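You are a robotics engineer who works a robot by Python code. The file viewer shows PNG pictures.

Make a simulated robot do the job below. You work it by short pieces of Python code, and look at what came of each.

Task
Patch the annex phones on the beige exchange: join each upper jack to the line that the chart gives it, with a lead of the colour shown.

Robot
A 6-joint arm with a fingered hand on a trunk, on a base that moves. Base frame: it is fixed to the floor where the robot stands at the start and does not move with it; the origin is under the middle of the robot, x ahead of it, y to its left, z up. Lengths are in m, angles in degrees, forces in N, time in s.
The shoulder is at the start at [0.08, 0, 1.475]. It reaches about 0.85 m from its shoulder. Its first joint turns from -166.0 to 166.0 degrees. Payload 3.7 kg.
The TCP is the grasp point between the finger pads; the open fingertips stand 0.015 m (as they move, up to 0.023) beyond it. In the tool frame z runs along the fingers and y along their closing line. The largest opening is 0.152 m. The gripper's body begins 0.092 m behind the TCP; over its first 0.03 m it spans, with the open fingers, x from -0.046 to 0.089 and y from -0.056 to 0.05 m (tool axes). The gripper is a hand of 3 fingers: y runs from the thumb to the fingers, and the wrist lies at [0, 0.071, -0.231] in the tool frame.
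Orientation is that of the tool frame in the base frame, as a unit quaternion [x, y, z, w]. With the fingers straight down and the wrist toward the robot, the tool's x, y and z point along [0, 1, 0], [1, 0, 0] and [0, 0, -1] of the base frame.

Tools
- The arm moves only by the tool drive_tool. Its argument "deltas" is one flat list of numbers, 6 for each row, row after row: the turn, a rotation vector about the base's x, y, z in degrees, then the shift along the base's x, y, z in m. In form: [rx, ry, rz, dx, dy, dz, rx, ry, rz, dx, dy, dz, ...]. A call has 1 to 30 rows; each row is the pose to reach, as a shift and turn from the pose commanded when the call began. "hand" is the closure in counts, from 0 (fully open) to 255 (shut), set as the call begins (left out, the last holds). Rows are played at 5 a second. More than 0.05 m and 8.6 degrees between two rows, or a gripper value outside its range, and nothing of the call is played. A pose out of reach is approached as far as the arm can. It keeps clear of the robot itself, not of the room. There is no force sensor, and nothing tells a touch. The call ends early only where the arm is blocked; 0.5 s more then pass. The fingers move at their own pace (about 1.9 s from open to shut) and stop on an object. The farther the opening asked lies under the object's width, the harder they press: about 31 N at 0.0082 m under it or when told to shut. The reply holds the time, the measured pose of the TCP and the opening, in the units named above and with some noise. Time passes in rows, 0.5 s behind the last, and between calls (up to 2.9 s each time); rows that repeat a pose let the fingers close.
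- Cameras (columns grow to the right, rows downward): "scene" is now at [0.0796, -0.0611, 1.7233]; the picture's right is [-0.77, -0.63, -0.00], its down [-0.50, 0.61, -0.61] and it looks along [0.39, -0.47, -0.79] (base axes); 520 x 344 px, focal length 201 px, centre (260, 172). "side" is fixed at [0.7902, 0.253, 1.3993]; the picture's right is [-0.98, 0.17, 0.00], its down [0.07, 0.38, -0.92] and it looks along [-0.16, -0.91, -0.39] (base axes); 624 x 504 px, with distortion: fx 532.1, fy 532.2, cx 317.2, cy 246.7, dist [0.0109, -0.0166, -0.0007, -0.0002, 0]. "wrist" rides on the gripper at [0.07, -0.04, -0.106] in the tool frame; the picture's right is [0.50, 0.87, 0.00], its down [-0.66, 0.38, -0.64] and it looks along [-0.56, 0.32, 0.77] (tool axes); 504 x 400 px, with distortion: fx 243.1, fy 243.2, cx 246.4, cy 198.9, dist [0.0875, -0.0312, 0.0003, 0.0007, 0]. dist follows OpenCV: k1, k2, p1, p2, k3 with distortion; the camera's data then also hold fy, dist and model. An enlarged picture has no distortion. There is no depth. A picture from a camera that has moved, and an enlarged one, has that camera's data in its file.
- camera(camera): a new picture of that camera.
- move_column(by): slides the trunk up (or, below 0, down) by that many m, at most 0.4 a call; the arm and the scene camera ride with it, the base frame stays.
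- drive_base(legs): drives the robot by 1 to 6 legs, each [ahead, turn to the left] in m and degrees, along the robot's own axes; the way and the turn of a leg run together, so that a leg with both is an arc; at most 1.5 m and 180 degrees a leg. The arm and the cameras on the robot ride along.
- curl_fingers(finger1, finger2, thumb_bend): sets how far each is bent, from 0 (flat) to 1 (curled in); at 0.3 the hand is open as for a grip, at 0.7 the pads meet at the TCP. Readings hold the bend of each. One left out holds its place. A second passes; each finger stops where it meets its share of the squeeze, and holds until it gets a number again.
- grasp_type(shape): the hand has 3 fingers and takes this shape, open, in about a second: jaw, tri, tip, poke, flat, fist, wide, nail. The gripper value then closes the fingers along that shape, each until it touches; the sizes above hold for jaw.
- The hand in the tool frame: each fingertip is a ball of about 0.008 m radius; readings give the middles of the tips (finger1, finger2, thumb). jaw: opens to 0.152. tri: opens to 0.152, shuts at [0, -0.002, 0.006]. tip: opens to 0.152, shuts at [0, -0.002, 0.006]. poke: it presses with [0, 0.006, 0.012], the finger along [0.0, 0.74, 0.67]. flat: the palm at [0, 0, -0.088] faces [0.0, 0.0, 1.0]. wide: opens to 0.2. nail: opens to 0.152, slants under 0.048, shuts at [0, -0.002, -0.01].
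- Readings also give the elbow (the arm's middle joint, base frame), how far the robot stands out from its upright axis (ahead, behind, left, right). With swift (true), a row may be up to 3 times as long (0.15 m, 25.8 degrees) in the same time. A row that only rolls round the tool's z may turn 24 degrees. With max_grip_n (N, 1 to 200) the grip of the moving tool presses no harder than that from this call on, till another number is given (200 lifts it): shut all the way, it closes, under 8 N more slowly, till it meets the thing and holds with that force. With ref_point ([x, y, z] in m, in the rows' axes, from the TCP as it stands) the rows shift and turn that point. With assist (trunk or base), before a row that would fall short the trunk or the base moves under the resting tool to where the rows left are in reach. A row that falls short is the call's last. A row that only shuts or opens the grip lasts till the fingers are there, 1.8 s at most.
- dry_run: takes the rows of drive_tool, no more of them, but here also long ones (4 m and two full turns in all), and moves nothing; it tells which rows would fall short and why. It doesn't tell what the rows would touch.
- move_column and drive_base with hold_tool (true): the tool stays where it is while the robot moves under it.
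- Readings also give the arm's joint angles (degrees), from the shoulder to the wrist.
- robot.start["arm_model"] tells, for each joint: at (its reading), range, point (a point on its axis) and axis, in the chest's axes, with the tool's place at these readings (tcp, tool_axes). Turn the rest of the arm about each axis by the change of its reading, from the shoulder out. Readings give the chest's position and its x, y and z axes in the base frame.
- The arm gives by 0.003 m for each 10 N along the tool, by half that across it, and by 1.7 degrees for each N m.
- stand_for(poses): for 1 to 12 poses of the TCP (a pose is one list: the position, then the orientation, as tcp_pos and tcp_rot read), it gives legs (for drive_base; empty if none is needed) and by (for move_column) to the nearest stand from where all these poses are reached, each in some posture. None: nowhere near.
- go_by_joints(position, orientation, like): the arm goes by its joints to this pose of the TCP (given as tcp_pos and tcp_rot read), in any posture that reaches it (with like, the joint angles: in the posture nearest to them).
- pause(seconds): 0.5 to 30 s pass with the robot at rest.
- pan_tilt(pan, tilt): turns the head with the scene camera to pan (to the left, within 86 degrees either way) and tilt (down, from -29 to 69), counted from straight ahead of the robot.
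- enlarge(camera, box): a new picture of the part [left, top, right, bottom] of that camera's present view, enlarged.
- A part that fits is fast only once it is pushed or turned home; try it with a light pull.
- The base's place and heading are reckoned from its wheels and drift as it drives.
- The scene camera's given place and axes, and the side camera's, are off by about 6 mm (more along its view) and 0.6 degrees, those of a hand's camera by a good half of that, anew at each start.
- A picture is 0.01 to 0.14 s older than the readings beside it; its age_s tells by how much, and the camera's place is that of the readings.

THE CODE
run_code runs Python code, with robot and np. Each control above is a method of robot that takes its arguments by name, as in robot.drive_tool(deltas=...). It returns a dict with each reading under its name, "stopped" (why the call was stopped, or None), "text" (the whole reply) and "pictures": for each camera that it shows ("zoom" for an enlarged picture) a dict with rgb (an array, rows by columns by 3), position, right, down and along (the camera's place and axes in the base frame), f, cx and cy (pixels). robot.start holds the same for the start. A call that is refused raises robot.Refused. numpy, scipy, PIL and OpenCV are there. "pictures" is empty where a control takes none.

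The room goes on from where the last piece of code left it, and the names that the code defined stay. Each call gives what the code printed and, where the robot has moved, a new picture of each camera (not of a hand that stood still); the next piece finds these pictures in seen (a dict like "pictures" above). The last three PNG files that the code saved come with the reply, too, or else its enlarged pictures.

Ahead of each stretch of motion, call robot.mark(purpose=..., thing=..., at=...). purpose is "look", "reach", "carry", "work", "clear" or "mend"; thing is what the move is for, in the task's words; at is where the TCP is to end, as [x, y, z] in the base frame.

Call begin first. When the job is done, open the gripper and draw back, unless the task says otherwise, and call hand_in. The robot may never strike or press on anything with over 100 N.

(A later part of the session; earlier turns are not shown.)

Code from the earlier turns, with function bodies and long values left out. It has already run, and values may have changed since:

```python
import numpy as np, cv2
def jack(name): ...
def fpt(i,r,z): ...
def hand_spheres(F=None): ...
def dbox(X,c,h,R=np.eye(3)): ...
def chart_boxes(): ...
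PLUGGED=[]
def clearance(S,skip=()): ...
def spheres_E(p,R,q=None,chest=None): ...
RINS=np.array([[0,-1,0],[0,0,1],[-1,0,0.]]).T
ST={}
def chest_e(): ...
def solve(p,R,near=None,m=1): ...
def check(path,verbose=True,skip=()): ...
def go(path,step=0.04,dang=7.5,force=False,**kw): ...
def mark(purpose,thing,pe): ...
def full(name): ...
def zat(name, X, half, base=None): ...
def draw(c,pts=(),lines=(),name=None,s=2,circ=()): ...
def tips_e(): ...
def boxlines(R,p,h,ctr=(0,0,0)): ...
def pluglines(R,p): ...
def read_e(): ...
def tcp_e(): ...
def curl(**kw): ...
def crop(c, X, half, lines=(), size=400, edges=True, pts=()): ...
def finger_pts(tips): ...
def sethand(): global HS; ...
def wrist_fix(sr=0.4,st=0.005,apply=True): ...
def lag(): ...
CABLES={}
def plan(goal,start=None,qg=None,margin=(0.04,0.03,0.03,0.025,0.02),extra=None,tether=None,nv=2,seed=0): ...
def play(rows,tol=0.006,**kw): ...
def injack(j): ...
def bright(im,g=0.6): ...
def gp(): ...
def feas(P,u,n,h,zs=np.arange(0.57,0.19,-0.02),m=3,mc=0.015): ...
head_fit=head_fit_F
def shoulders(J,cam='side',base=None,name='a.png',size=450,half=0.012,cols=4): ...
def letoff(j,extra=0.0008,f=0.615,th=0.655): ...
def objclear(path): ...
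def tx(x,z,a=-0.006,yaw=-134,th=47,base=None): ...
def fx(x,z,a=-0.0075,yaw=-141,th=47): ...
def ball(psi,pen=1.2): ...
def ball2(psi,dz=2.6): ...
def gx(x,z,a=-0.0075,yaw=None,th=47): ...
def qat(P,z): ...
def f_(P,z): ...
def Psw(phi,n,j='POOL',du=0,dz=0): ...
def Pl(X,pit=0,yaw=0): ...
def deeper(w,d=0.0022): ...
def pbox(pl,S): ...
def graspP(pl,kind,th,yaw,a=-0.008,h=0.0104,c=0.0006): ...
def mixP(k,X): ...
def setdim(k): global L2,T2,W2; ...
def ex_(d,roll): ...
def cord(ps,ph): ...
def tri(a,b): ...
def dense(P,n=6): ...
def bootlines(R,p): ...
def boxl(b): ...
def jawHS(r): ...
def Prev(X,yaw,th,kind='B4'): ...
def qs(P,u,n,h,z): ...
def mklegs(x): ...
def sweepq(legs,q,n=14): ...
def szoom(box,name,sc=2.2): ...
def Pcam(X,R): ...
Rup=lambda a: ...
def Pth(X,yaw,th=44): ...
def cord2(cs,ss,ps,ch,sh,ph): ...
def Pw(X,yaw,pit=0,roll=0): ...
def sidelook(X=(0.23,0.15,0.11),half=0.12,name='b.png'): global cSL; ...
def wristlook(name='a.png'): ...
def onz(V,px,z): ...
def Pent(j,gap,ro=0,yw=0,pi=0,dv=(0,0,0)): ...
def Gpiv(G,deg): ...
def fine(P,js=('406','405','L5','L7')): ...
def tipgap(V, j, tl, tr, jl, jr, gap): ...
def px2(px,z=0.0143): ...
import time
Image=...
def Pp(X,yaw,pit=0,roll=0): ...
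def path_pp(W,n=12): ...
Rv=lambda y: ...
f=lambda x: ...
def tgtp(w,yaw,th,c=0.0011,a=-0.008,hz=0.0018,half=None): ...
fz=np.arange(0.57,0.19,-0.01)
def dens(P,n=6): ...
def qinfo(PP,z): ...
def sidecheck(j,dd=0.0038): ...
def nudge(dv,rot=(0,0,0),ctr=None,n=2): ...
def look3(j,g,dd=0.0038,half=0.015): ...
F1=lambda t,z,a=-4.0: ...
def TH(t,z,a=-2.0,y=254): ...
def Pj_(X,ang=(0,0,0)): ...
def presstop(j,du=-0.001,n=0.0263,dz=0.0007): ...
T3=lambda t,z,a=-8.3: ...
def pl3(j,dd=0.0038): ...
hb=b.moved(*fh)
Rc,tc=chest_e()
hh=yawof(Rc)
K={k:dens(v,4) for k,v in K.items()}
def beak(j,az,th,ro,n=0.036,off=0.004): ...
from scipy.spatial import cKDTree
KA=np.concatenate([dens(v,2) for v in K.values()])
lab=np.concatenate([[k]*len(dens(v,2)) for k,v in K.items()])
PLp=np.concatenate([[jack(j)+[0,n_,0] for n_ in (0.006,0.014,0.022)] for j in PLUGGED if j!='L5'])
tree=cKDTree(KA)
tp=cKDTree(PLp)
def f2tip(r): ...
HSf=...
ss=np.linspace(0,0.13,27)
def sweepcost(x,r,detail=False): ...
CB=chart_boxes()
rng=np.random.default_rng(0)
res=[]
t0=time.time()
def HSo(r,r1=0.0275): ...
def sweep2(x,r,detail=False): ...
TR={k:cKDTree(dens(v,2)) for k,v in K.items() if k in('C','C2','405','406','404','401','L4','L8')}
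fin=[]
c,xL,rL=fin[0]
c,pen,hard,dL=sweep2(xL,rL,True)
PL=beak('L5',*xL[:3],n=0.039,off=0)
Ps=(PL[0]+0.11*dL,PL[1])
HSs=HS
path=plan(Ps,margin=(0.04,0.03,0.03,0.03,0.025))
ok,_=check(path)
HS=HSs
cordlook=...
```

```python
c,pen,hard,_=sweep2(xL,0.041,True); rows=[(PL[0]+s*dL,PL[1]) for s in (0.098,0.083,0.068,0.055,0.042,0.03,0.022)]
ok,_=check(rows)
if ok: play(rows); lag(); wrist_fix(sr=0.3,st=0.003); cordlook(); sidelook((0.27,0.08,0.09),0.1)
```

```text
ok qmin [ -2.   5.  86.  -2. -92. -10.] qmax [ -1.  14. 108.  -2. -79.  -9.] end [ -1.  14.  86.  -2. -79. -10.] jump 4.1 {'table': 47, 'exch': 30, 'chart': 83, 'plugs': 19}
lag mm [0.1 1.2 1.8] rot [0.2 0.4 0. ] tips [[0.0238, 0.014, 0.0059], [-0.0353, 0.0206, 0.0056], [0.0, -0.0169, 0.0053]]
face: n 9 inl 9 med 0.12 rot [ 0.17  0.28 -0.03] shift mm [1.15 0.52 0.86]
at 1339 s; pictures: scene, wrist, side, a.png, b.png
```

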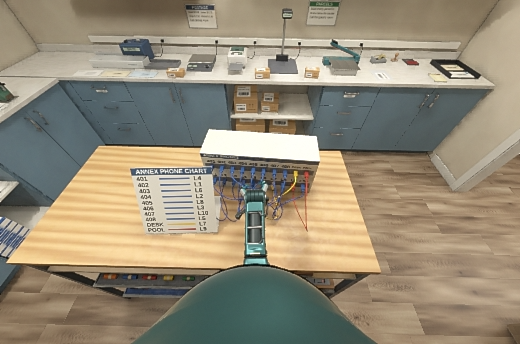

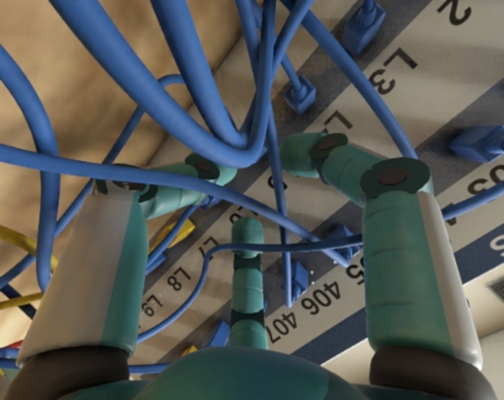

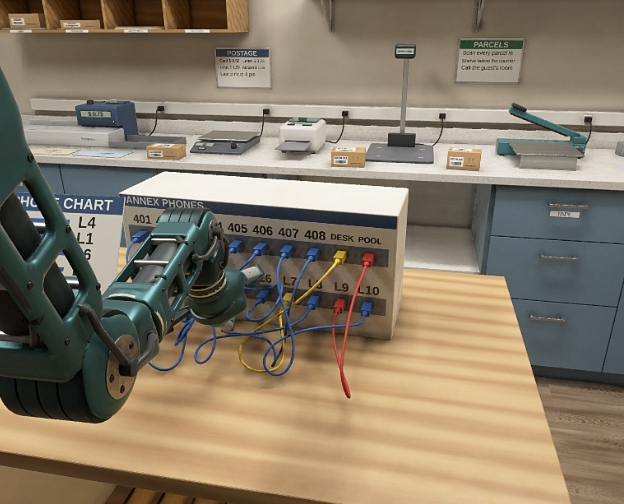

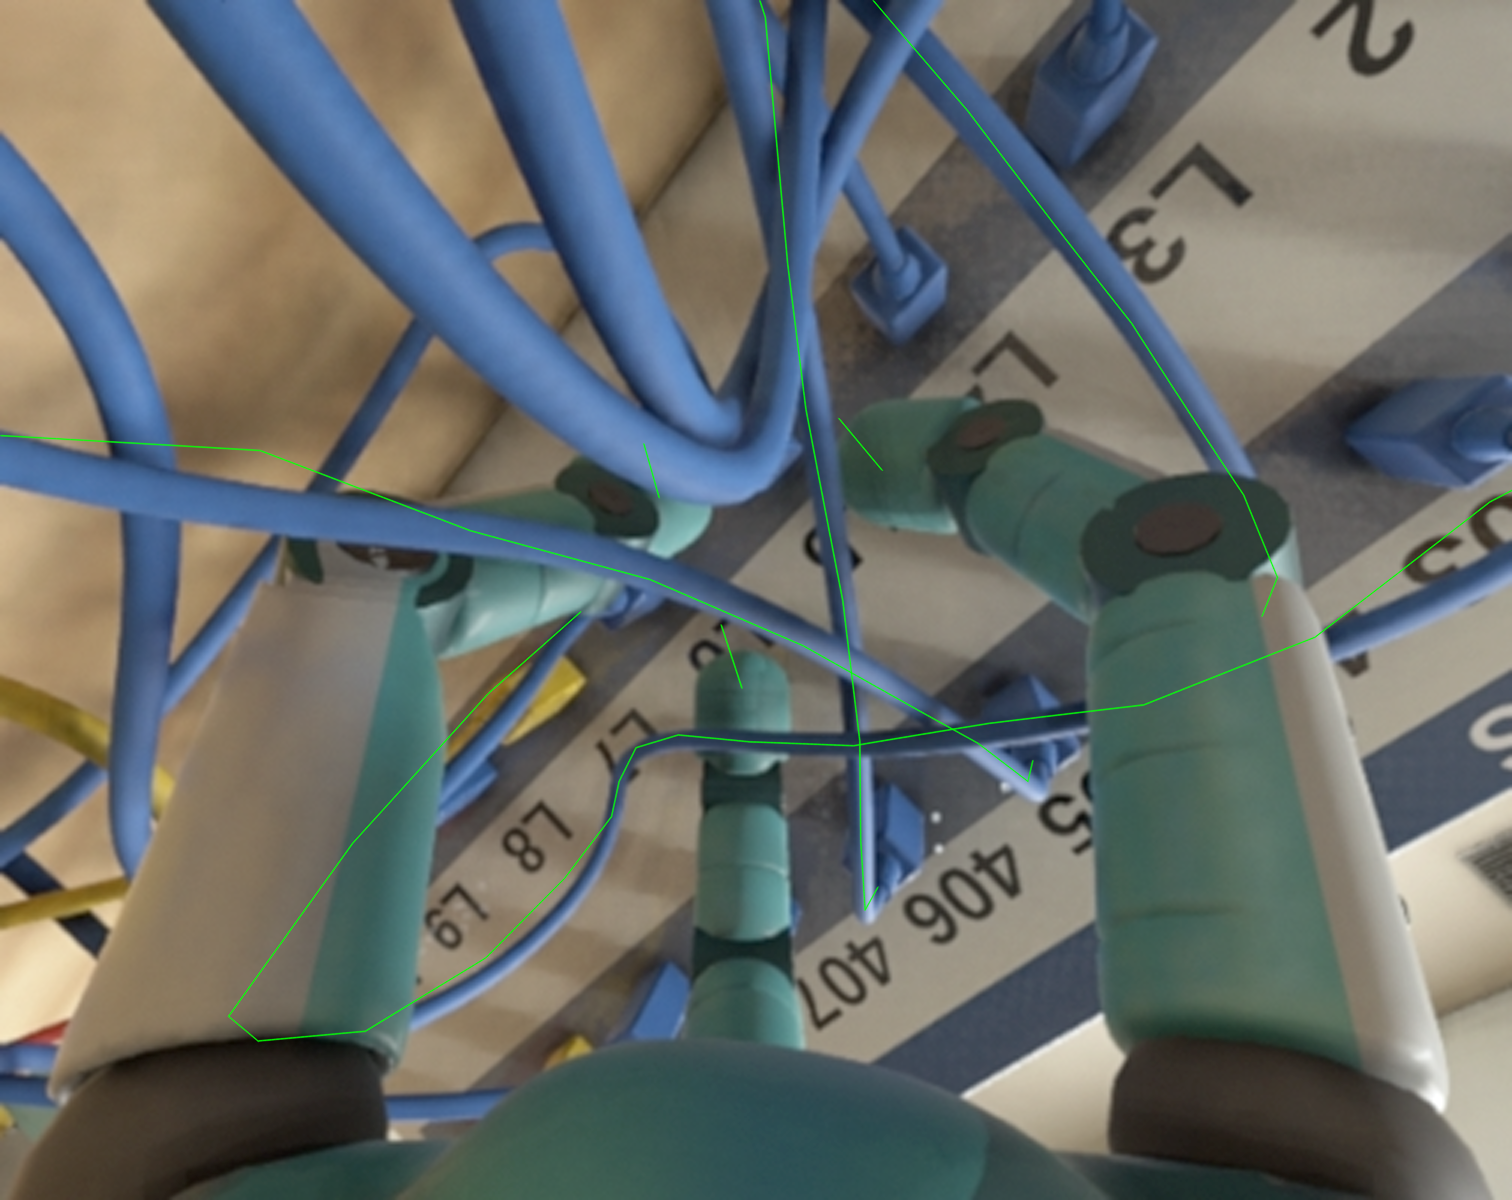

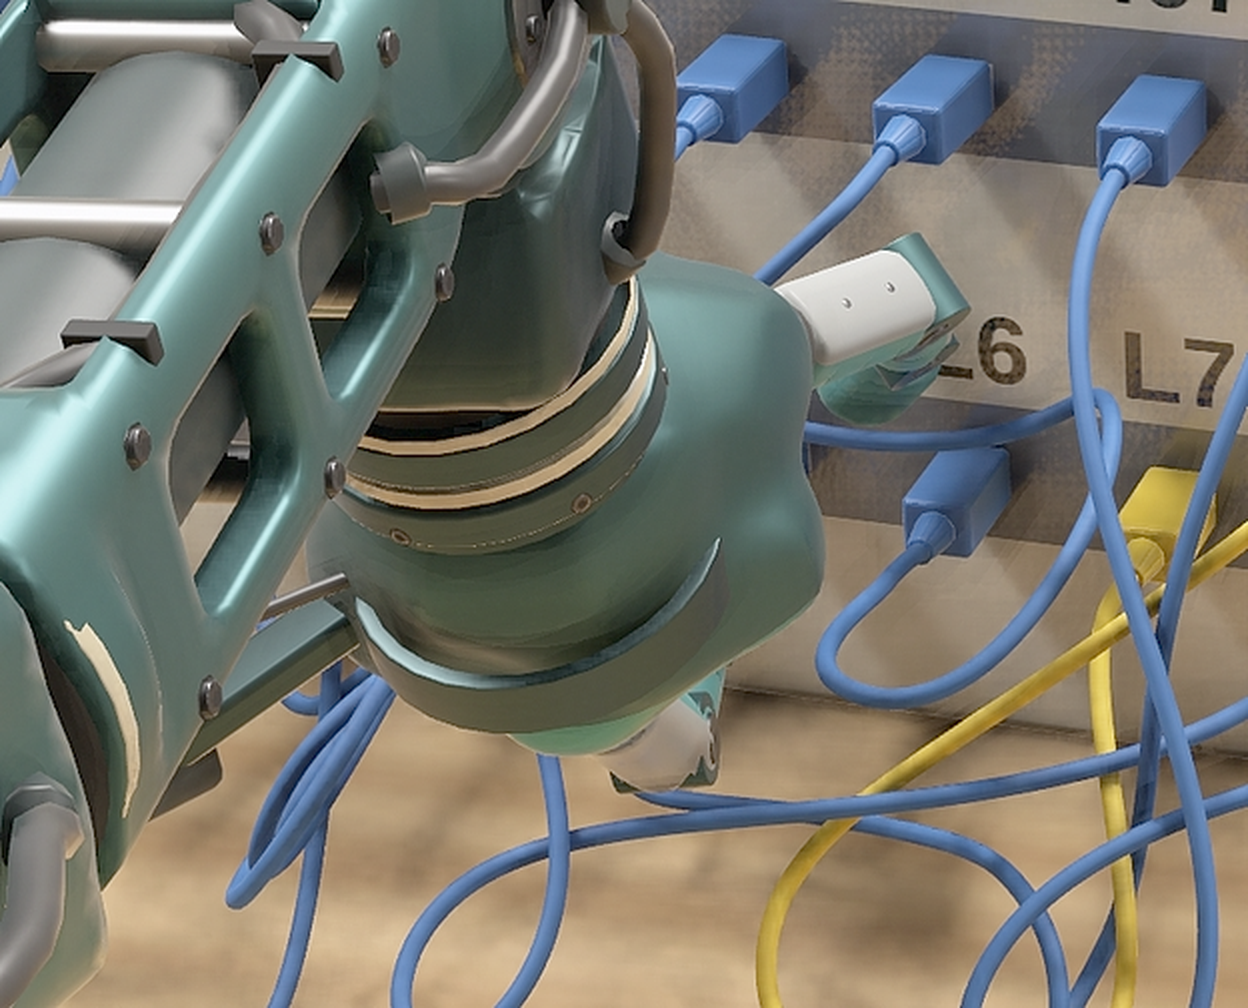

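```python
PL=beak('L5',*xL[:3],n=0.039,off=0); PL=(PL[0]+[0.0006,0,0],PL[1])
rows=[(PL[0]+s*dL,PL[1]) for s in (0.013,0.005,0)]; play(rows); lag(); wrist_fix(sr=0.3,st=0.003)
p,R=tcp_e(); print('gp',((p+R@gp()-jack('L5'))*1e3).round(1)); g=injack('L5'); g=(g[0],g[1]+[0,0.001,0]); print('tips',((tips_e()-g[1])@RINS*1e3).round(1).tolist())
cw=zat('wrist',g[1],0.03); Image.fromarray(bright(crop(cw,g[1]+[0,0.008,0],0.028,pluglines(*g)[:12]+bootlines(*g),size=900,edges=False),0.6)).save('a.png')
```

```text
lag mm [-2.1  0.3  0.1] rot [-0.3 -0.1 -0.2] tips [[0.0238, 0.014, 0.0059], [-0.0353, 0.0206, 0.0056], [0.0, -0.0169, 0.0053]]
face: n 7 inl 7 med 0.19 rot [-0.2  -0.29 -0.01] shift mm [-1.74 -0.67  0.36]
gp [-1.1 38.3  0.7]
tips [[-21.9, 12.7, -19.8], [-4.2, 24.1, 35.8], [-30.4, -11.6, 9.5]]
at 1340 s; pictures: scene, wrist, side, a.png
```

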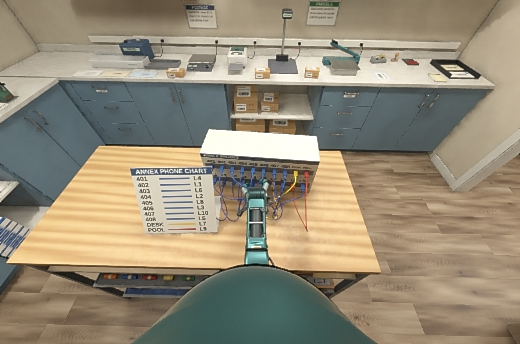

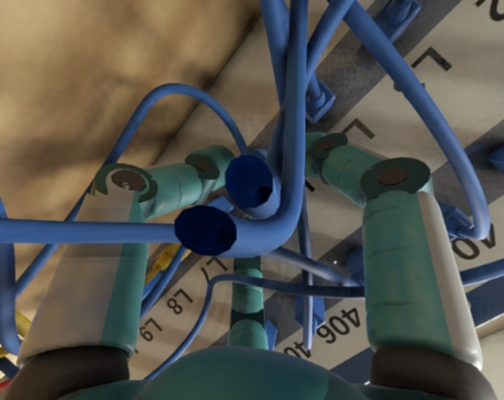

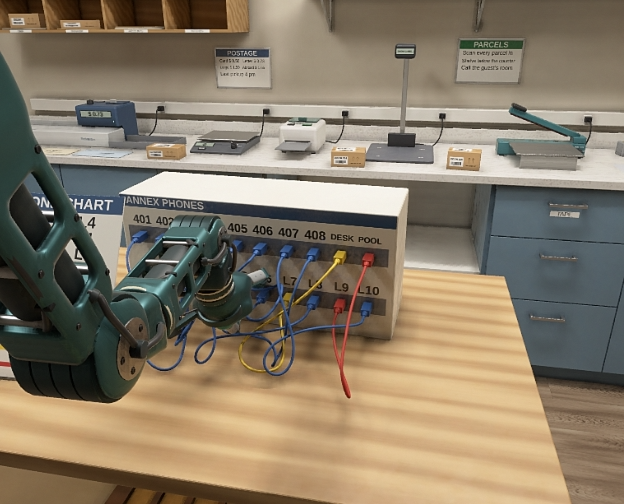

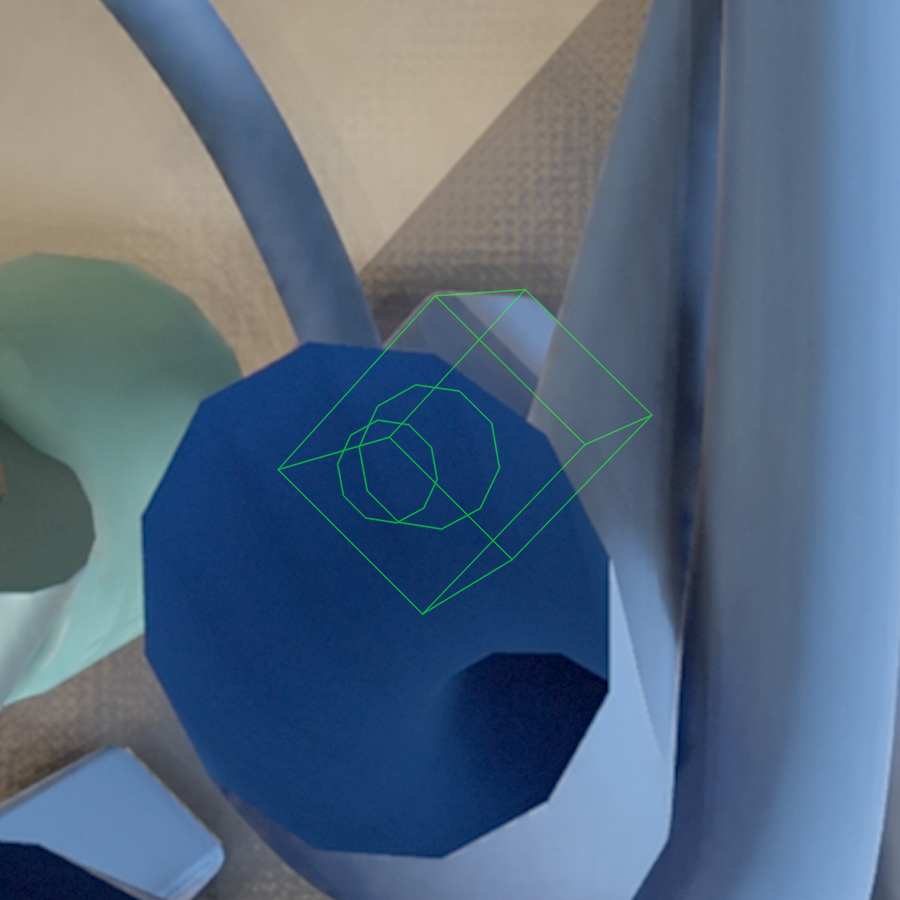

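```python
presstop('L5',du=-0.0003,n=0.0275,dz=0.0003)
cmd0=ST['cmd']; tb0=ST['tbe'].copy(); ST['cmd']=read_e(); wrist_fix(sr=0.5,st=0.003); p,R=tcp_e(); print('gp-jack',((p+R@gp()-jack('L5'))*1e3).round(1),'cmd',((cmd0[0]+cmd0[1]@gp()-jack('L5'))*1e3).round(1)); ST['act']=ST['cmd']
g=injack('L5'); print('tips',((tips_e()-g[1])@RINS*1e3).round(1).tolist()); cw=zat('wrist',g[1],0.03); Image.fromarray(bright(crop(cw,g[1]+[0,0.008,0],0.028,pluglines(*g)[:12]+bootlines(*g),size=900,edges=False),0.6)).save('a.png')
ST['cmd']=cmd0; ST['tbe']=tb0
```

```text
lag mm [ 2.7 -0.1  1. ] rot [-0.2  0.   0.6] tips [[0.0135, 0.0071, 0.0076], [-0.0353, 0.0206, 0.0056], [0.0006, -0.0086, 0.0062]]
ok qmin [ -0.  18.  76.  -2. -74. -10.] qmax [ -0.  19.  78.  -2. -74. -10.] end [ -0.  19.  76.  -2. -74. -10.] jump 1.1 {'table': 37, 'exch': 0, 'chart': 85, 'plugs': -9}
lag mm [3.4 8.6 0.6] rot [ 0.2 -0.   0.9] tips [[0.0124, 0.0071, 0.0067], [-0.0353, 0.0206, 0.0056], [-0.0001, -0.0101, 0.0071]]
face: n 7 inl 7 med 0.17 rot [ 0.03  0.04 -0.11] shift mm [0.28 1.   0.56]
gp-jack [ 3.2 37.3  1.4] cmd [-0.3 27.5  0.3]
tips [[-21.6, 8.1, -11.9], [-3.7, 24.7, 31.2], [-25.7, -5.8, 3.6]]
at 1343 s; pictures: scene, wrist, side, a.png
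```

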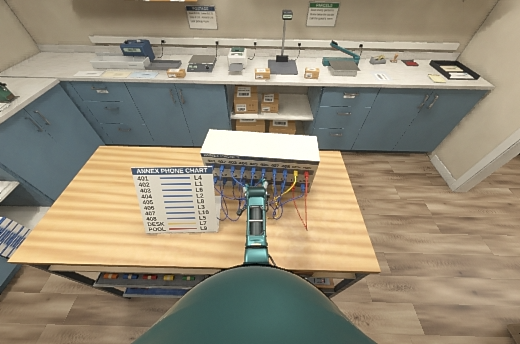

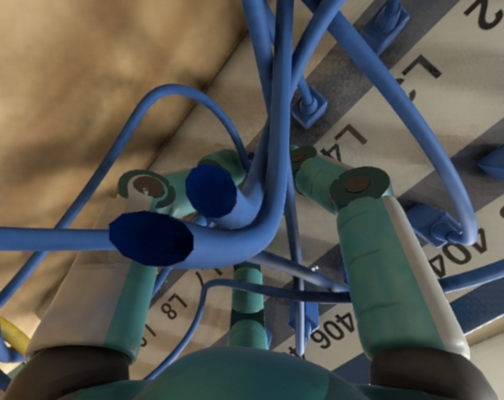

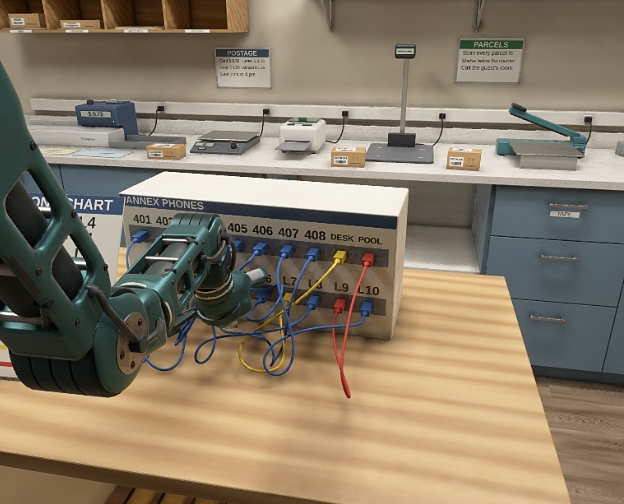

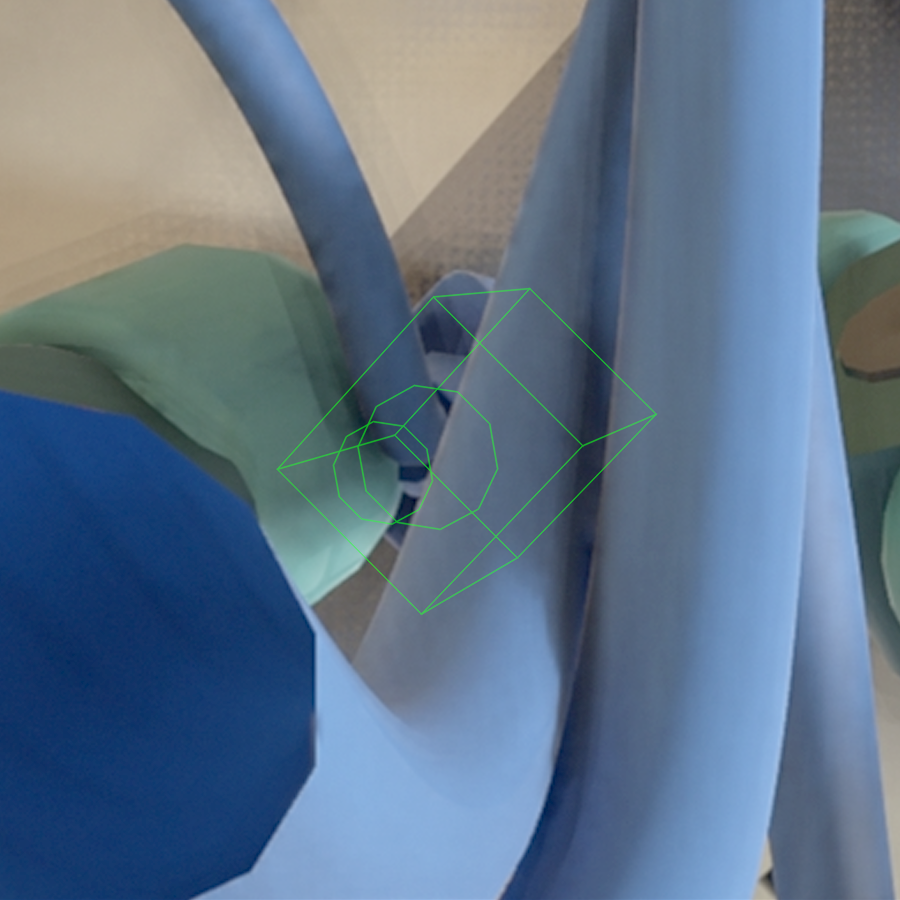

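```python
def wl(j,half=0.028):
    cmd0=ST['cmd']; tb0=ST['tbe'].copy(); ST['cmd']=read_e(); wrist_fix(sr=0.5,st=0.003); p,R=tcp_e(); print('gp-jack',((p+R@gp()-jack(j))*1e3).round(1),'cmd',((cmd0[0]+cmd0[1]@gp()-jack(j))*1e3).round(1)); ST['act']=ST['cmd']
    g=injack(j); print('tips',((tips_e()-g[1])@RINS*1e3).round(1).tolist()); cw=zat('wrist',g[1],0.03); Image.fromarray(bright(crop(cw,g[1]+[0,0.008,0],half,pluglines(*g)[:12]+bootlines(*g),size=900,edges=False),0.6)).save('a.png')
    ST['cmd']=cmd0; ST['tbe']=tb0
p,R=tcp_e(); play([(p+[-0.002,0,0],R),(p+[-0.0045,-0.0003,0],R)],tol=0.014); lag(); wl('L5')
```

```text
lag mm [5.6 8.9 2.8] rot [ 0.1 -0.1  1.1] tips [[0.0122, 0.0068, 0.0061], [-0.0353, 0.0206, 0.0056], [-0.0001, -0.0094, 0.0075]]
face: n 5 inl 5 med 0.24 rot [ 0.06  0.03 -0.02] shift mm [-0.6   1.1  -1.41]
gp-jack [ 0.2 37.4  1.6] cmd [-4.8 27.2  0.3]
tips [[-22.3, 8.4, -8.5], [-3.6, 24.9, 34.2], [-25.1, -5.2, 6.4]]
at 1344 s; pictures: scene, wrist, side, a.png
```

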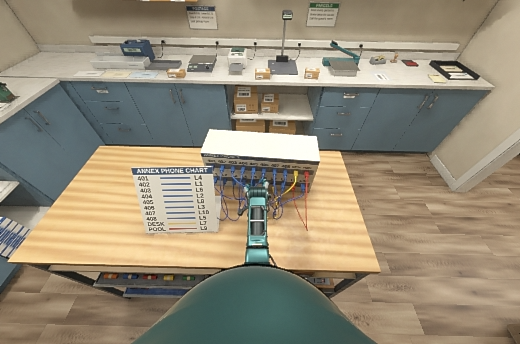

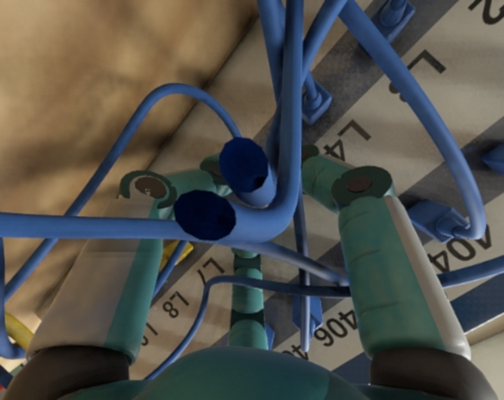

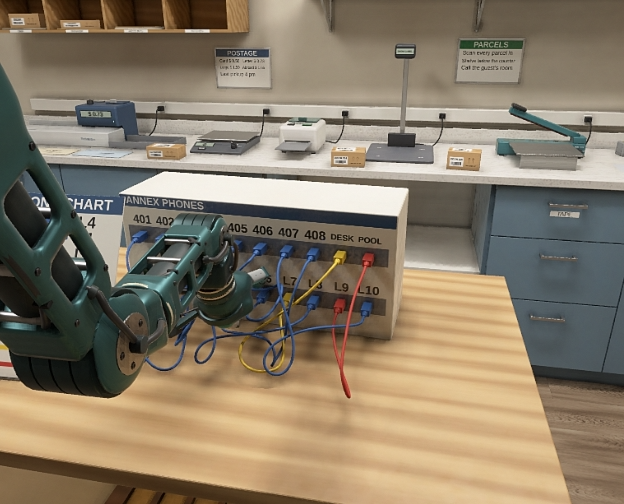

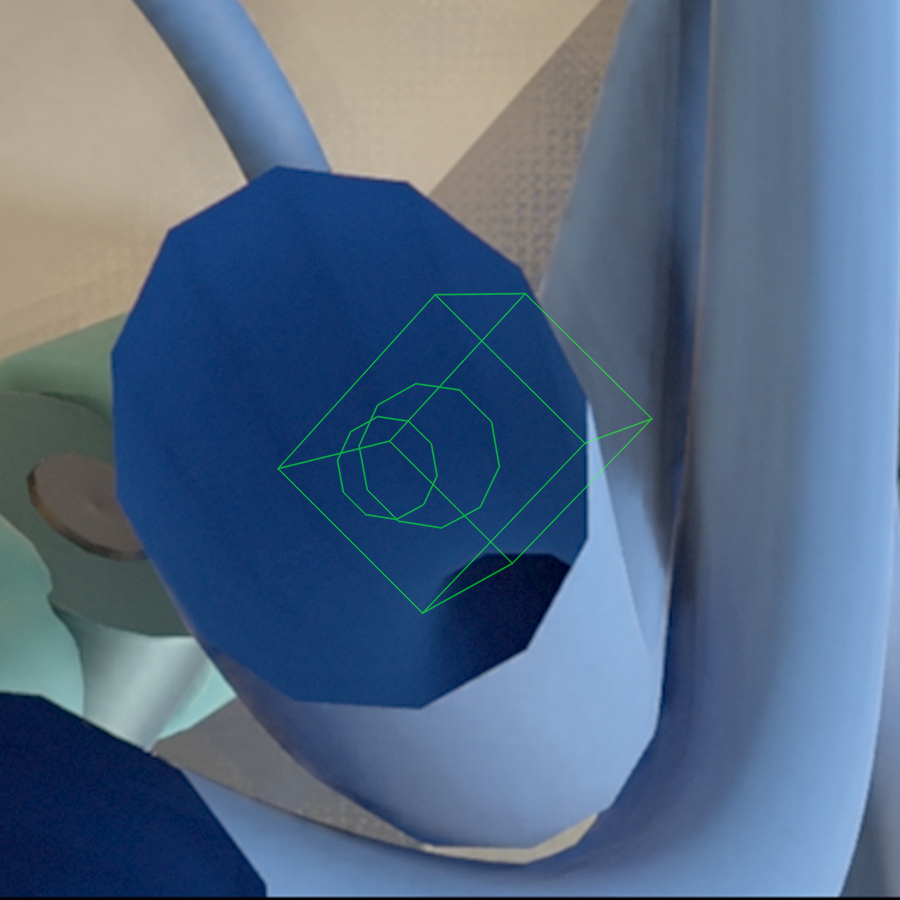

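```python
p,R=tcp_e(); play([(p+[0.0005,-0.0012,-0.0012],R),(p+[0.0015,-0.0015,-0.0012],R)],tol=0.014); lag(); a0=read_e()[0]
ST['act']=(ST['act'][0]+[0.0006,-0.0003,-0.0005],R); letoff('L5',extra=0.0005,f=0.607,th=0.665)
p,R=tcp_e(); print('vs PL',((p-PL[0])*1e3).round(1))
rows=[(PL[0]+s*dL,PL[1]) for s in (0.006,0.016,0.028,0.042,0.056)]; play(rows); lag(); wrist_fix(sr=0.4,st=0.004); cordlook()
```

```text
lag mm [ 5.6 10.3  2.7] rot [ 0.1 -0.1  1.2] tips [[0.0124, 0.0064, 0.0049], [-0.0353, 0.0206, 0.0056], [-0.0006, -0.0091, 0.0056]]
lag mm [ 1.8 -1.3  1.6] rot [-0.2  0.   0.6] tips [[0.0122, 0.0062, 0.0055], [-0.0353, 0.0206, 0.0056], [0.0, -0.0102, 0.0081]]
vs PL [-1.9 -1.5  0. ]
lag mm [ 2.2 -0.8  0.9] rot [0.2 0.3 0.2] tips [[0.0242, 0.0141, 0.0065], [-0.0353, 0.0206, 0.0056], [0.0001, -0.0156, 0.0052]]
face: n 11 inl 11 med 0.15 rot [ 0.16  0.31 -0.02] shift mm [ 1.11 -0.05  0.78]
at 1348 s; pictures: scene, wrist, side, a.png
```

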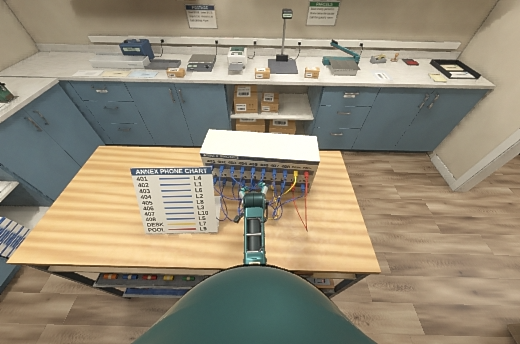

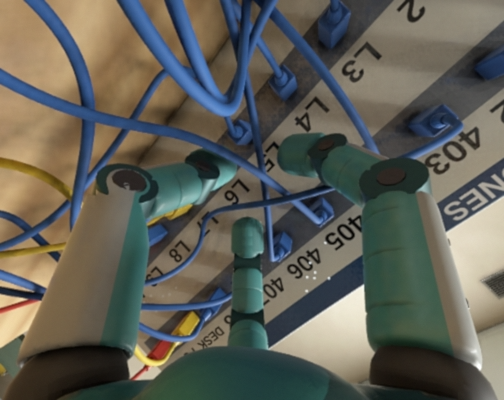

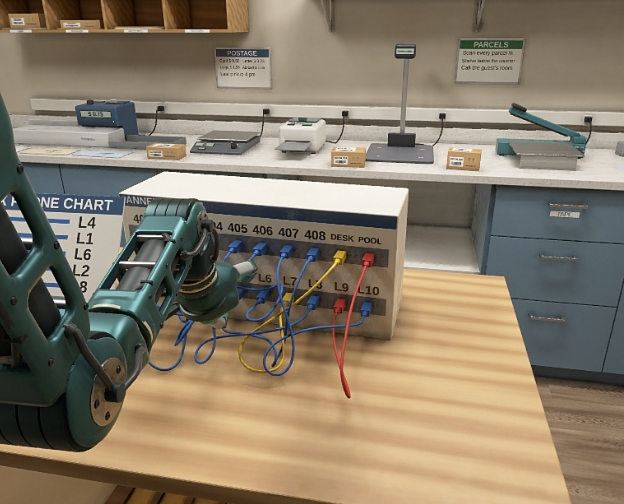

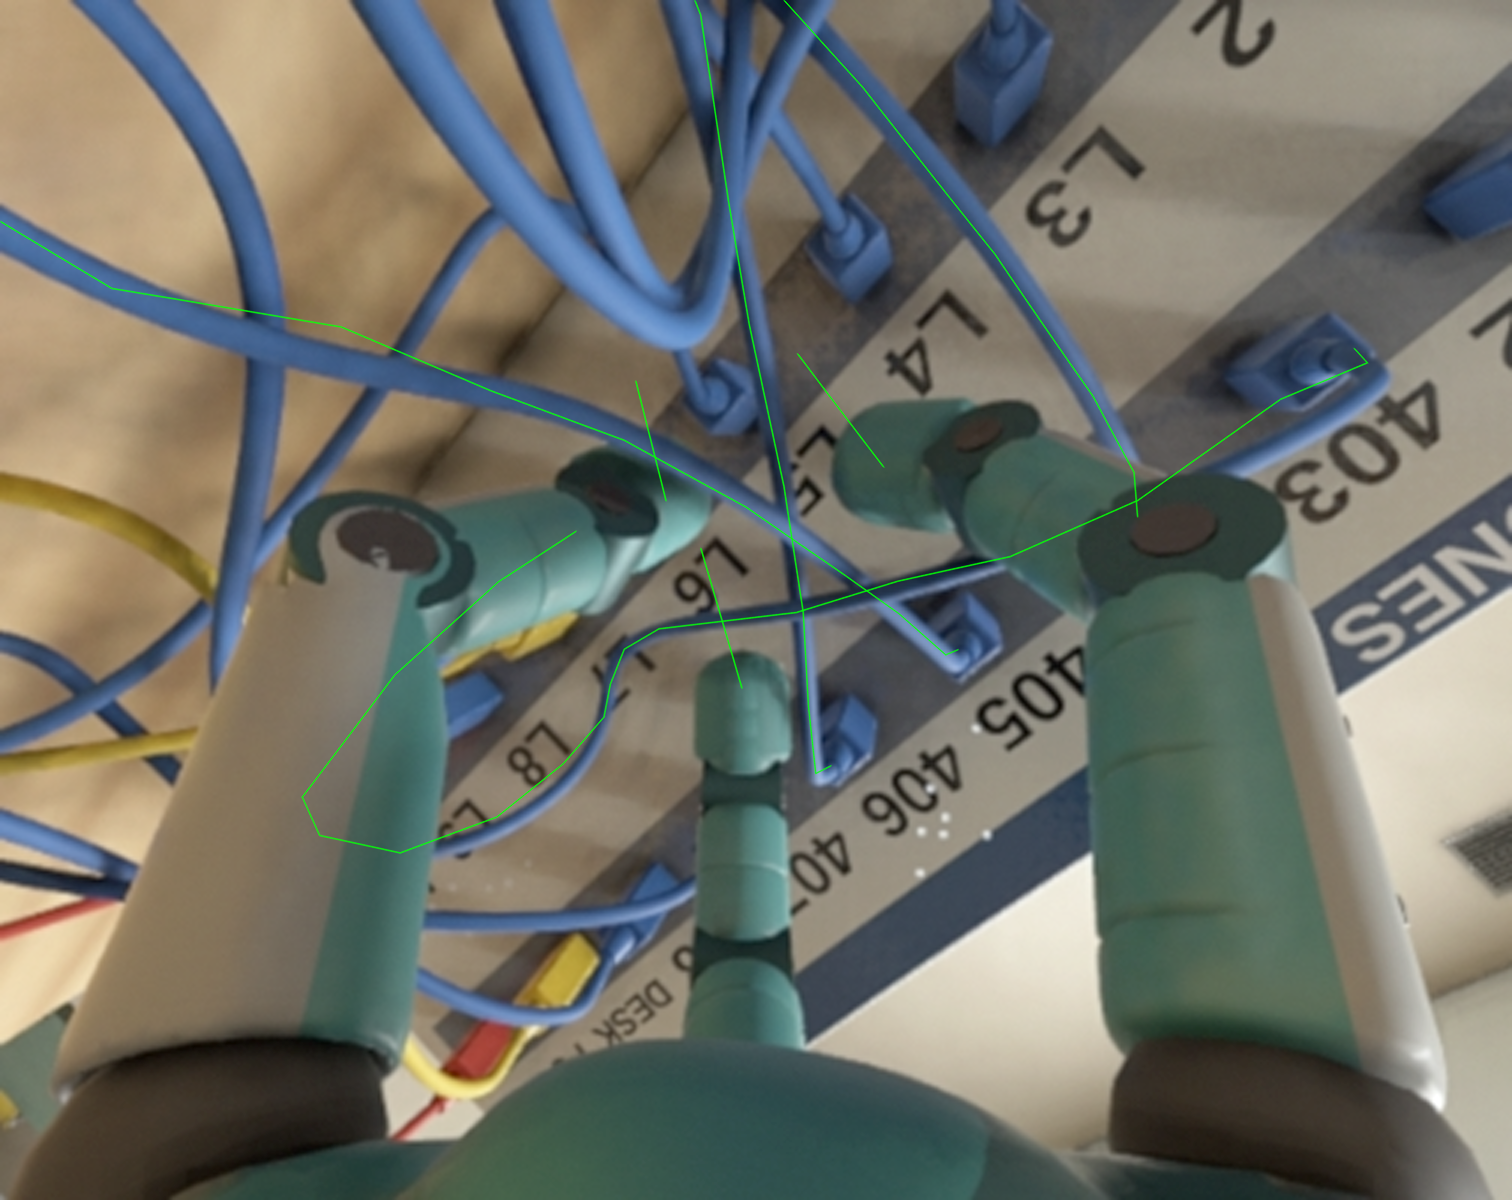

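```python
play([(PL[0]+s*dL,PL[1]) for s in (0.07,0.088,0.105,0.115)]); lag()
b,fh=head_fit(); hb=b.moved(*fh) if fh is not None else hb; sidefull=full('side'); shoulders(['L5','L6','406','L4'],'side',sidefull,name='a.png',size=380); shoulders(['L5','L6','406','L4'],'scene',hb,name='b.png',size=380)
K['402']=CABLES['402']; K['407']=dens([[0.179,0.04,0.152],[0.175,0.06,0.148],[0.15,0.11,0.11]]); TRa={k:cKDTree(dens(v,2)) for k,v in K.items()}
def sweep3(j,x,r=0.0164,detail=False):
    az,th,ro,aa,ae=x; p,R=beak(j,az,th,ro,n=0.039,off=0.0); H=HSo(r); X=H[:,:3]@R.T+p; rad=H[:,3]
    d=np.array([np.sin(np.radians(aa))*np.cos(np.radians(ae)),np.cos(np.radians(aa))*np.cos(np.radians(ae)),np.sin(np.radians(ae))])
    XX=(X[None]+np.linspace(0,0.06,15)[:,None,None]*d).reshape(-1,3); RR=np.tile(rad,15); PP=np.concatenate([[jack(k)+[0,n_,0] for n_ in (0.006,0.014,0.022)] for k in PLUGGED if k!=j])
    hard=(round(1e3*((X[:,1]-rad).min())),round(1e3*(cKDTree(PP).query(XX)[0]-RR-0.009).min()),round(1e3*min((dbox(XX,*b_)-RR).min() for b_ in CB)))
    return hard,{k:round(1e3*v) for k in TRa for v in [(TRa[k].query(XX)[0]-RR-0.0022).min()] if v<0.006},d
for j in ('403','406'):
    for x in ([0,48,15,0,65],[0,48,25,0,65],[5,48,15,0,65],[0,40,15,0,65],[5,40,10,0,65],[0,48,5,0,65]):
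        h_,pen,d=sweep3(j,x); P=beak(j,*x[:3],n=0.039,off=0); q=solve(*P); q2=solve(P[0]+0.04*d,P[1]); print(j,x,h_,pen,None if q is None else q.round(),q2 is not None,None if q is None else round(1e3*clearance(spheres_E(*P,q,chest_e()))['chart']))
```

```text
lag mm [ 0.6 -1.6 -1.8] rot [-0.1 -0.2  0. ] tips [[0.0242, 0.0141, 0.0065], [-0.0353, 0.0206, 0.0056], [0.0001, -0.0156, 0.0052]]
face: n 58 inl 58 med 0.18 rot [-0.05 -0.09  0.08] shift mm [-0.86  5.96  1.75]
403 [0, 48, 15, 0, 65] (16, 14, -5) {'C': -3, '404': 6} [ -19.   31.   80.  -30. -102.  -22.] True 12
403 [0, 48, 25, 0, 65] (16, 14, 0) {'C': -7, '404': 5} [ -15.   29.   85.  -20. -100.  -22.] True 19
403 [5, 48, 15, 0, 65] (16, 15, -1) {'C': -1, '404': 4} [ -18.   30.   82.  -29. -100.  -28.] True 16
403 [0, 40, 15, 0, 65] (12, 14, -3) {'C': -1} [ -18.   36.   75.  -27. -107.  -28.] False 15
403 [5, 40, 10, 0, 65] (11, 16, -2) {'C': 2} [ -19.   36.   75.  -32. -105.  -34.] True 15
403 [0, 48, 5, 0, 65] (16, 14, -10) {'C': 0, '402': 3} [ -23.   33.   74.  -40. -103.  -22.] True 4
406 [0, 48, 15, 0, 65] (16, 14, 132) {} [ -2.  24.  92. -26. -99. -39.] True 136
406 [0, 48, 25, 0, 65] (16, 14, 138) {} [  3.  24.  93. -15. -99. -39.] True 141
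406 [5, 48, 15, 0, 65] (16, 15, 136) {} [ -1.  24.  93. -24. -96. -44.] True 140
406 [0, 40, 15, 0, 65] (12, 14, 134) {} [  -1.   30.   86.  -25. -105.  -44.] True 138
406 [5, 40, 10, 0, 65] (11, 16, 135) {} [  -2.   29.   87.  -29. -102.  -50.] True 139
406 [0, 48, 5, 0, 65] (16, 14, 128) {'405': 2} [ -7.  25.  89. -37. -98. -39.] True 129
at 1349 s; pictures: scene, wrist, side, a.png, b.png
```

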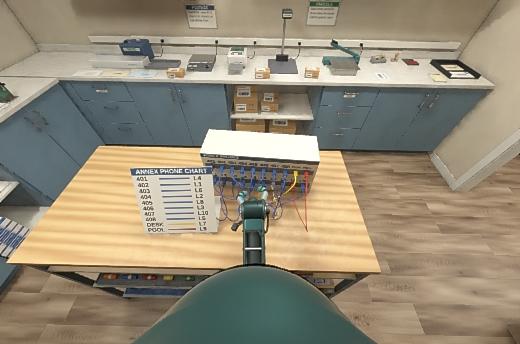

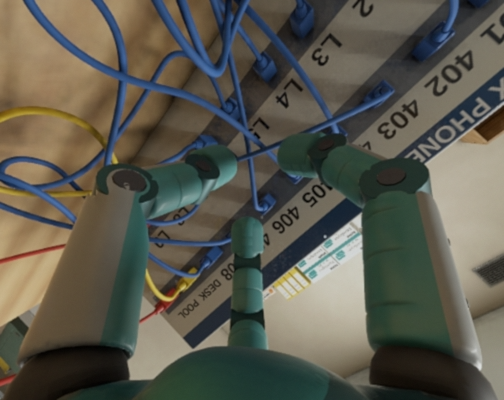

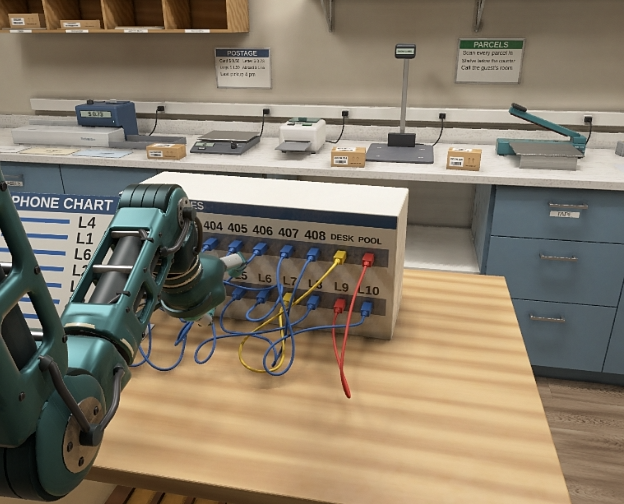

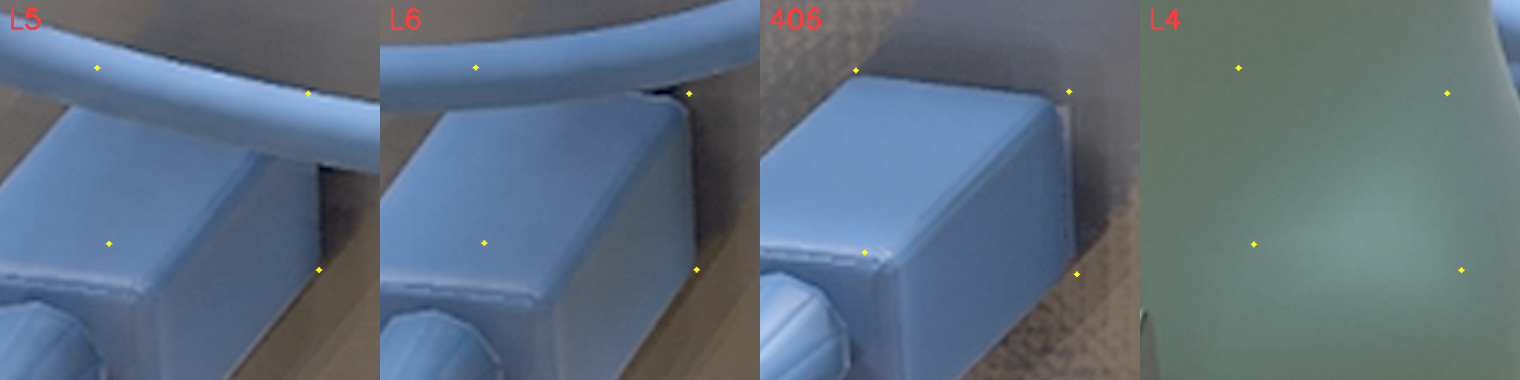

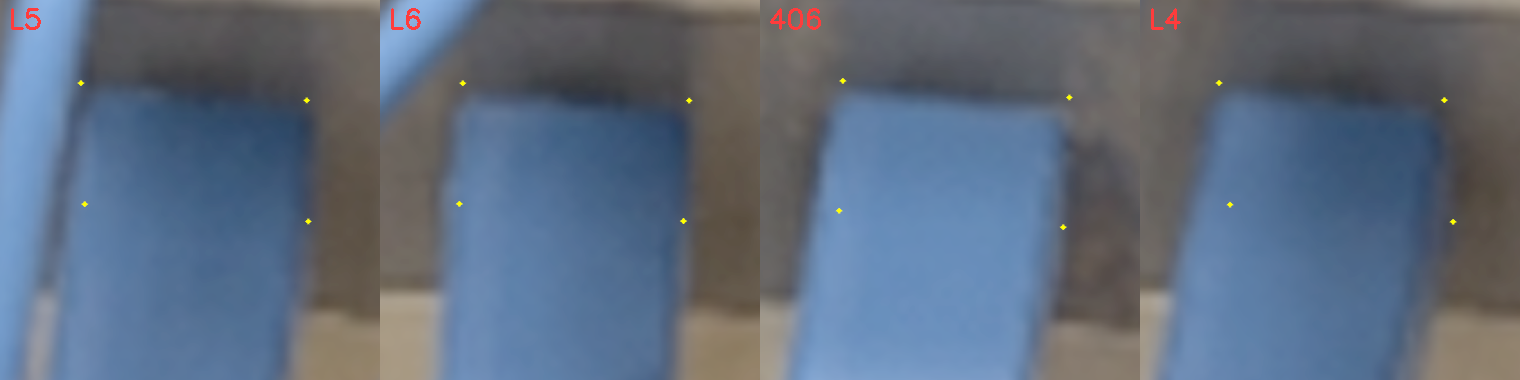

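```python
ST['what']='blue lead 406-L3'; P6=beak('406',0,48,15,n=0.0385,off=0); P6=(P6[0]+[0.0005,0,0],P6[1]); d6=np.array([0,0.26,0.966])
curl(finger1=0.607,finger2=0.668,thumb_bend=0.665); sethand()
path=plan((P6[0]+0.035*d6,P6[1]),margin=(0.04,0.02,0.03,0.025,0.02)); ok,_=check(path)
if ok:
    mark('mend',ST['what']+': press its plug home again in 406',P6[0]); go(path+[(P6[0]+0.02*d6,P6[1])],step=0.03); wrist_fix(sr=0.5,st=0.004)
    play([(P6[0]+0.008*d6,P6[1]),P6]); lag(); wrist_fix(sr=0.3,st=0.003); p,R=tcp_e(); print('gp',((p+R@gp()-jack('406'))*1e3).round(1)); look3('406',injack('406'))
    bs=full('scene'); L=[]
    for bx in CB: L+=boxlines(bx[2] if len(bx)>2 else np.eye(3),bx[0],bx[1])
    c_=zat('scene',[0.45,0.17,0.15],0.2,bs); Image.fromarray(draw(c_,lines=L,s=2)).save('b.png')
```

```text
plan len 0.12 clear(table,exch,chart,plugs,cables) [103.  25.  95.  21.  28.] mid [115.  47.  98.  37.  28.] tcp lo [0.22 0.05 0.14] hi [0.26 0.13 0.2 ]
ok qmin [  -3.    4.   98.  -27. -108.  -42.] qmax [ -2.  25. 113.  -3. -95. -10.] end [  -2.   25.   98.  -27. -105.  -42.] jump 0.9 {'table': 104, 'exch': 25, 'chart': 95, 'plugs': 20}
ok qmin [  -3.    4.   95.  -27. -108.  -42.] qmax [ -2.  25. 113.  -3. -95. -10.] end [  -2.   25.   95.  -27. -103.  -41.] jump 2.8 {'table': 104, 'exch': 21, 'chart': 95, 'plugs': 8}
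face: n 10 inl 10 med 0.13 rot [ 0.15 -0.24 -0.07] shift mm [-0.95 -0.27 -1.15]
lag mm [ 1.2 -0.4 -1. ] rot [0.1 0.3 0.1] tips [[0.0242, 0.0141, 0.0065], [-0.0137, 0.008, 0.0072], [0.0001, -0.0156, 0.0052]]
face: n 9 inl 9 med 0.12 rot [-0.02  0.18  0.05] shift mm [ 0.25 -0.25 -0.97]
gp [ 0.8 38.2 -0.9]
at 1353 s; pictures: scene, wrist, side, a.png, b.png
```

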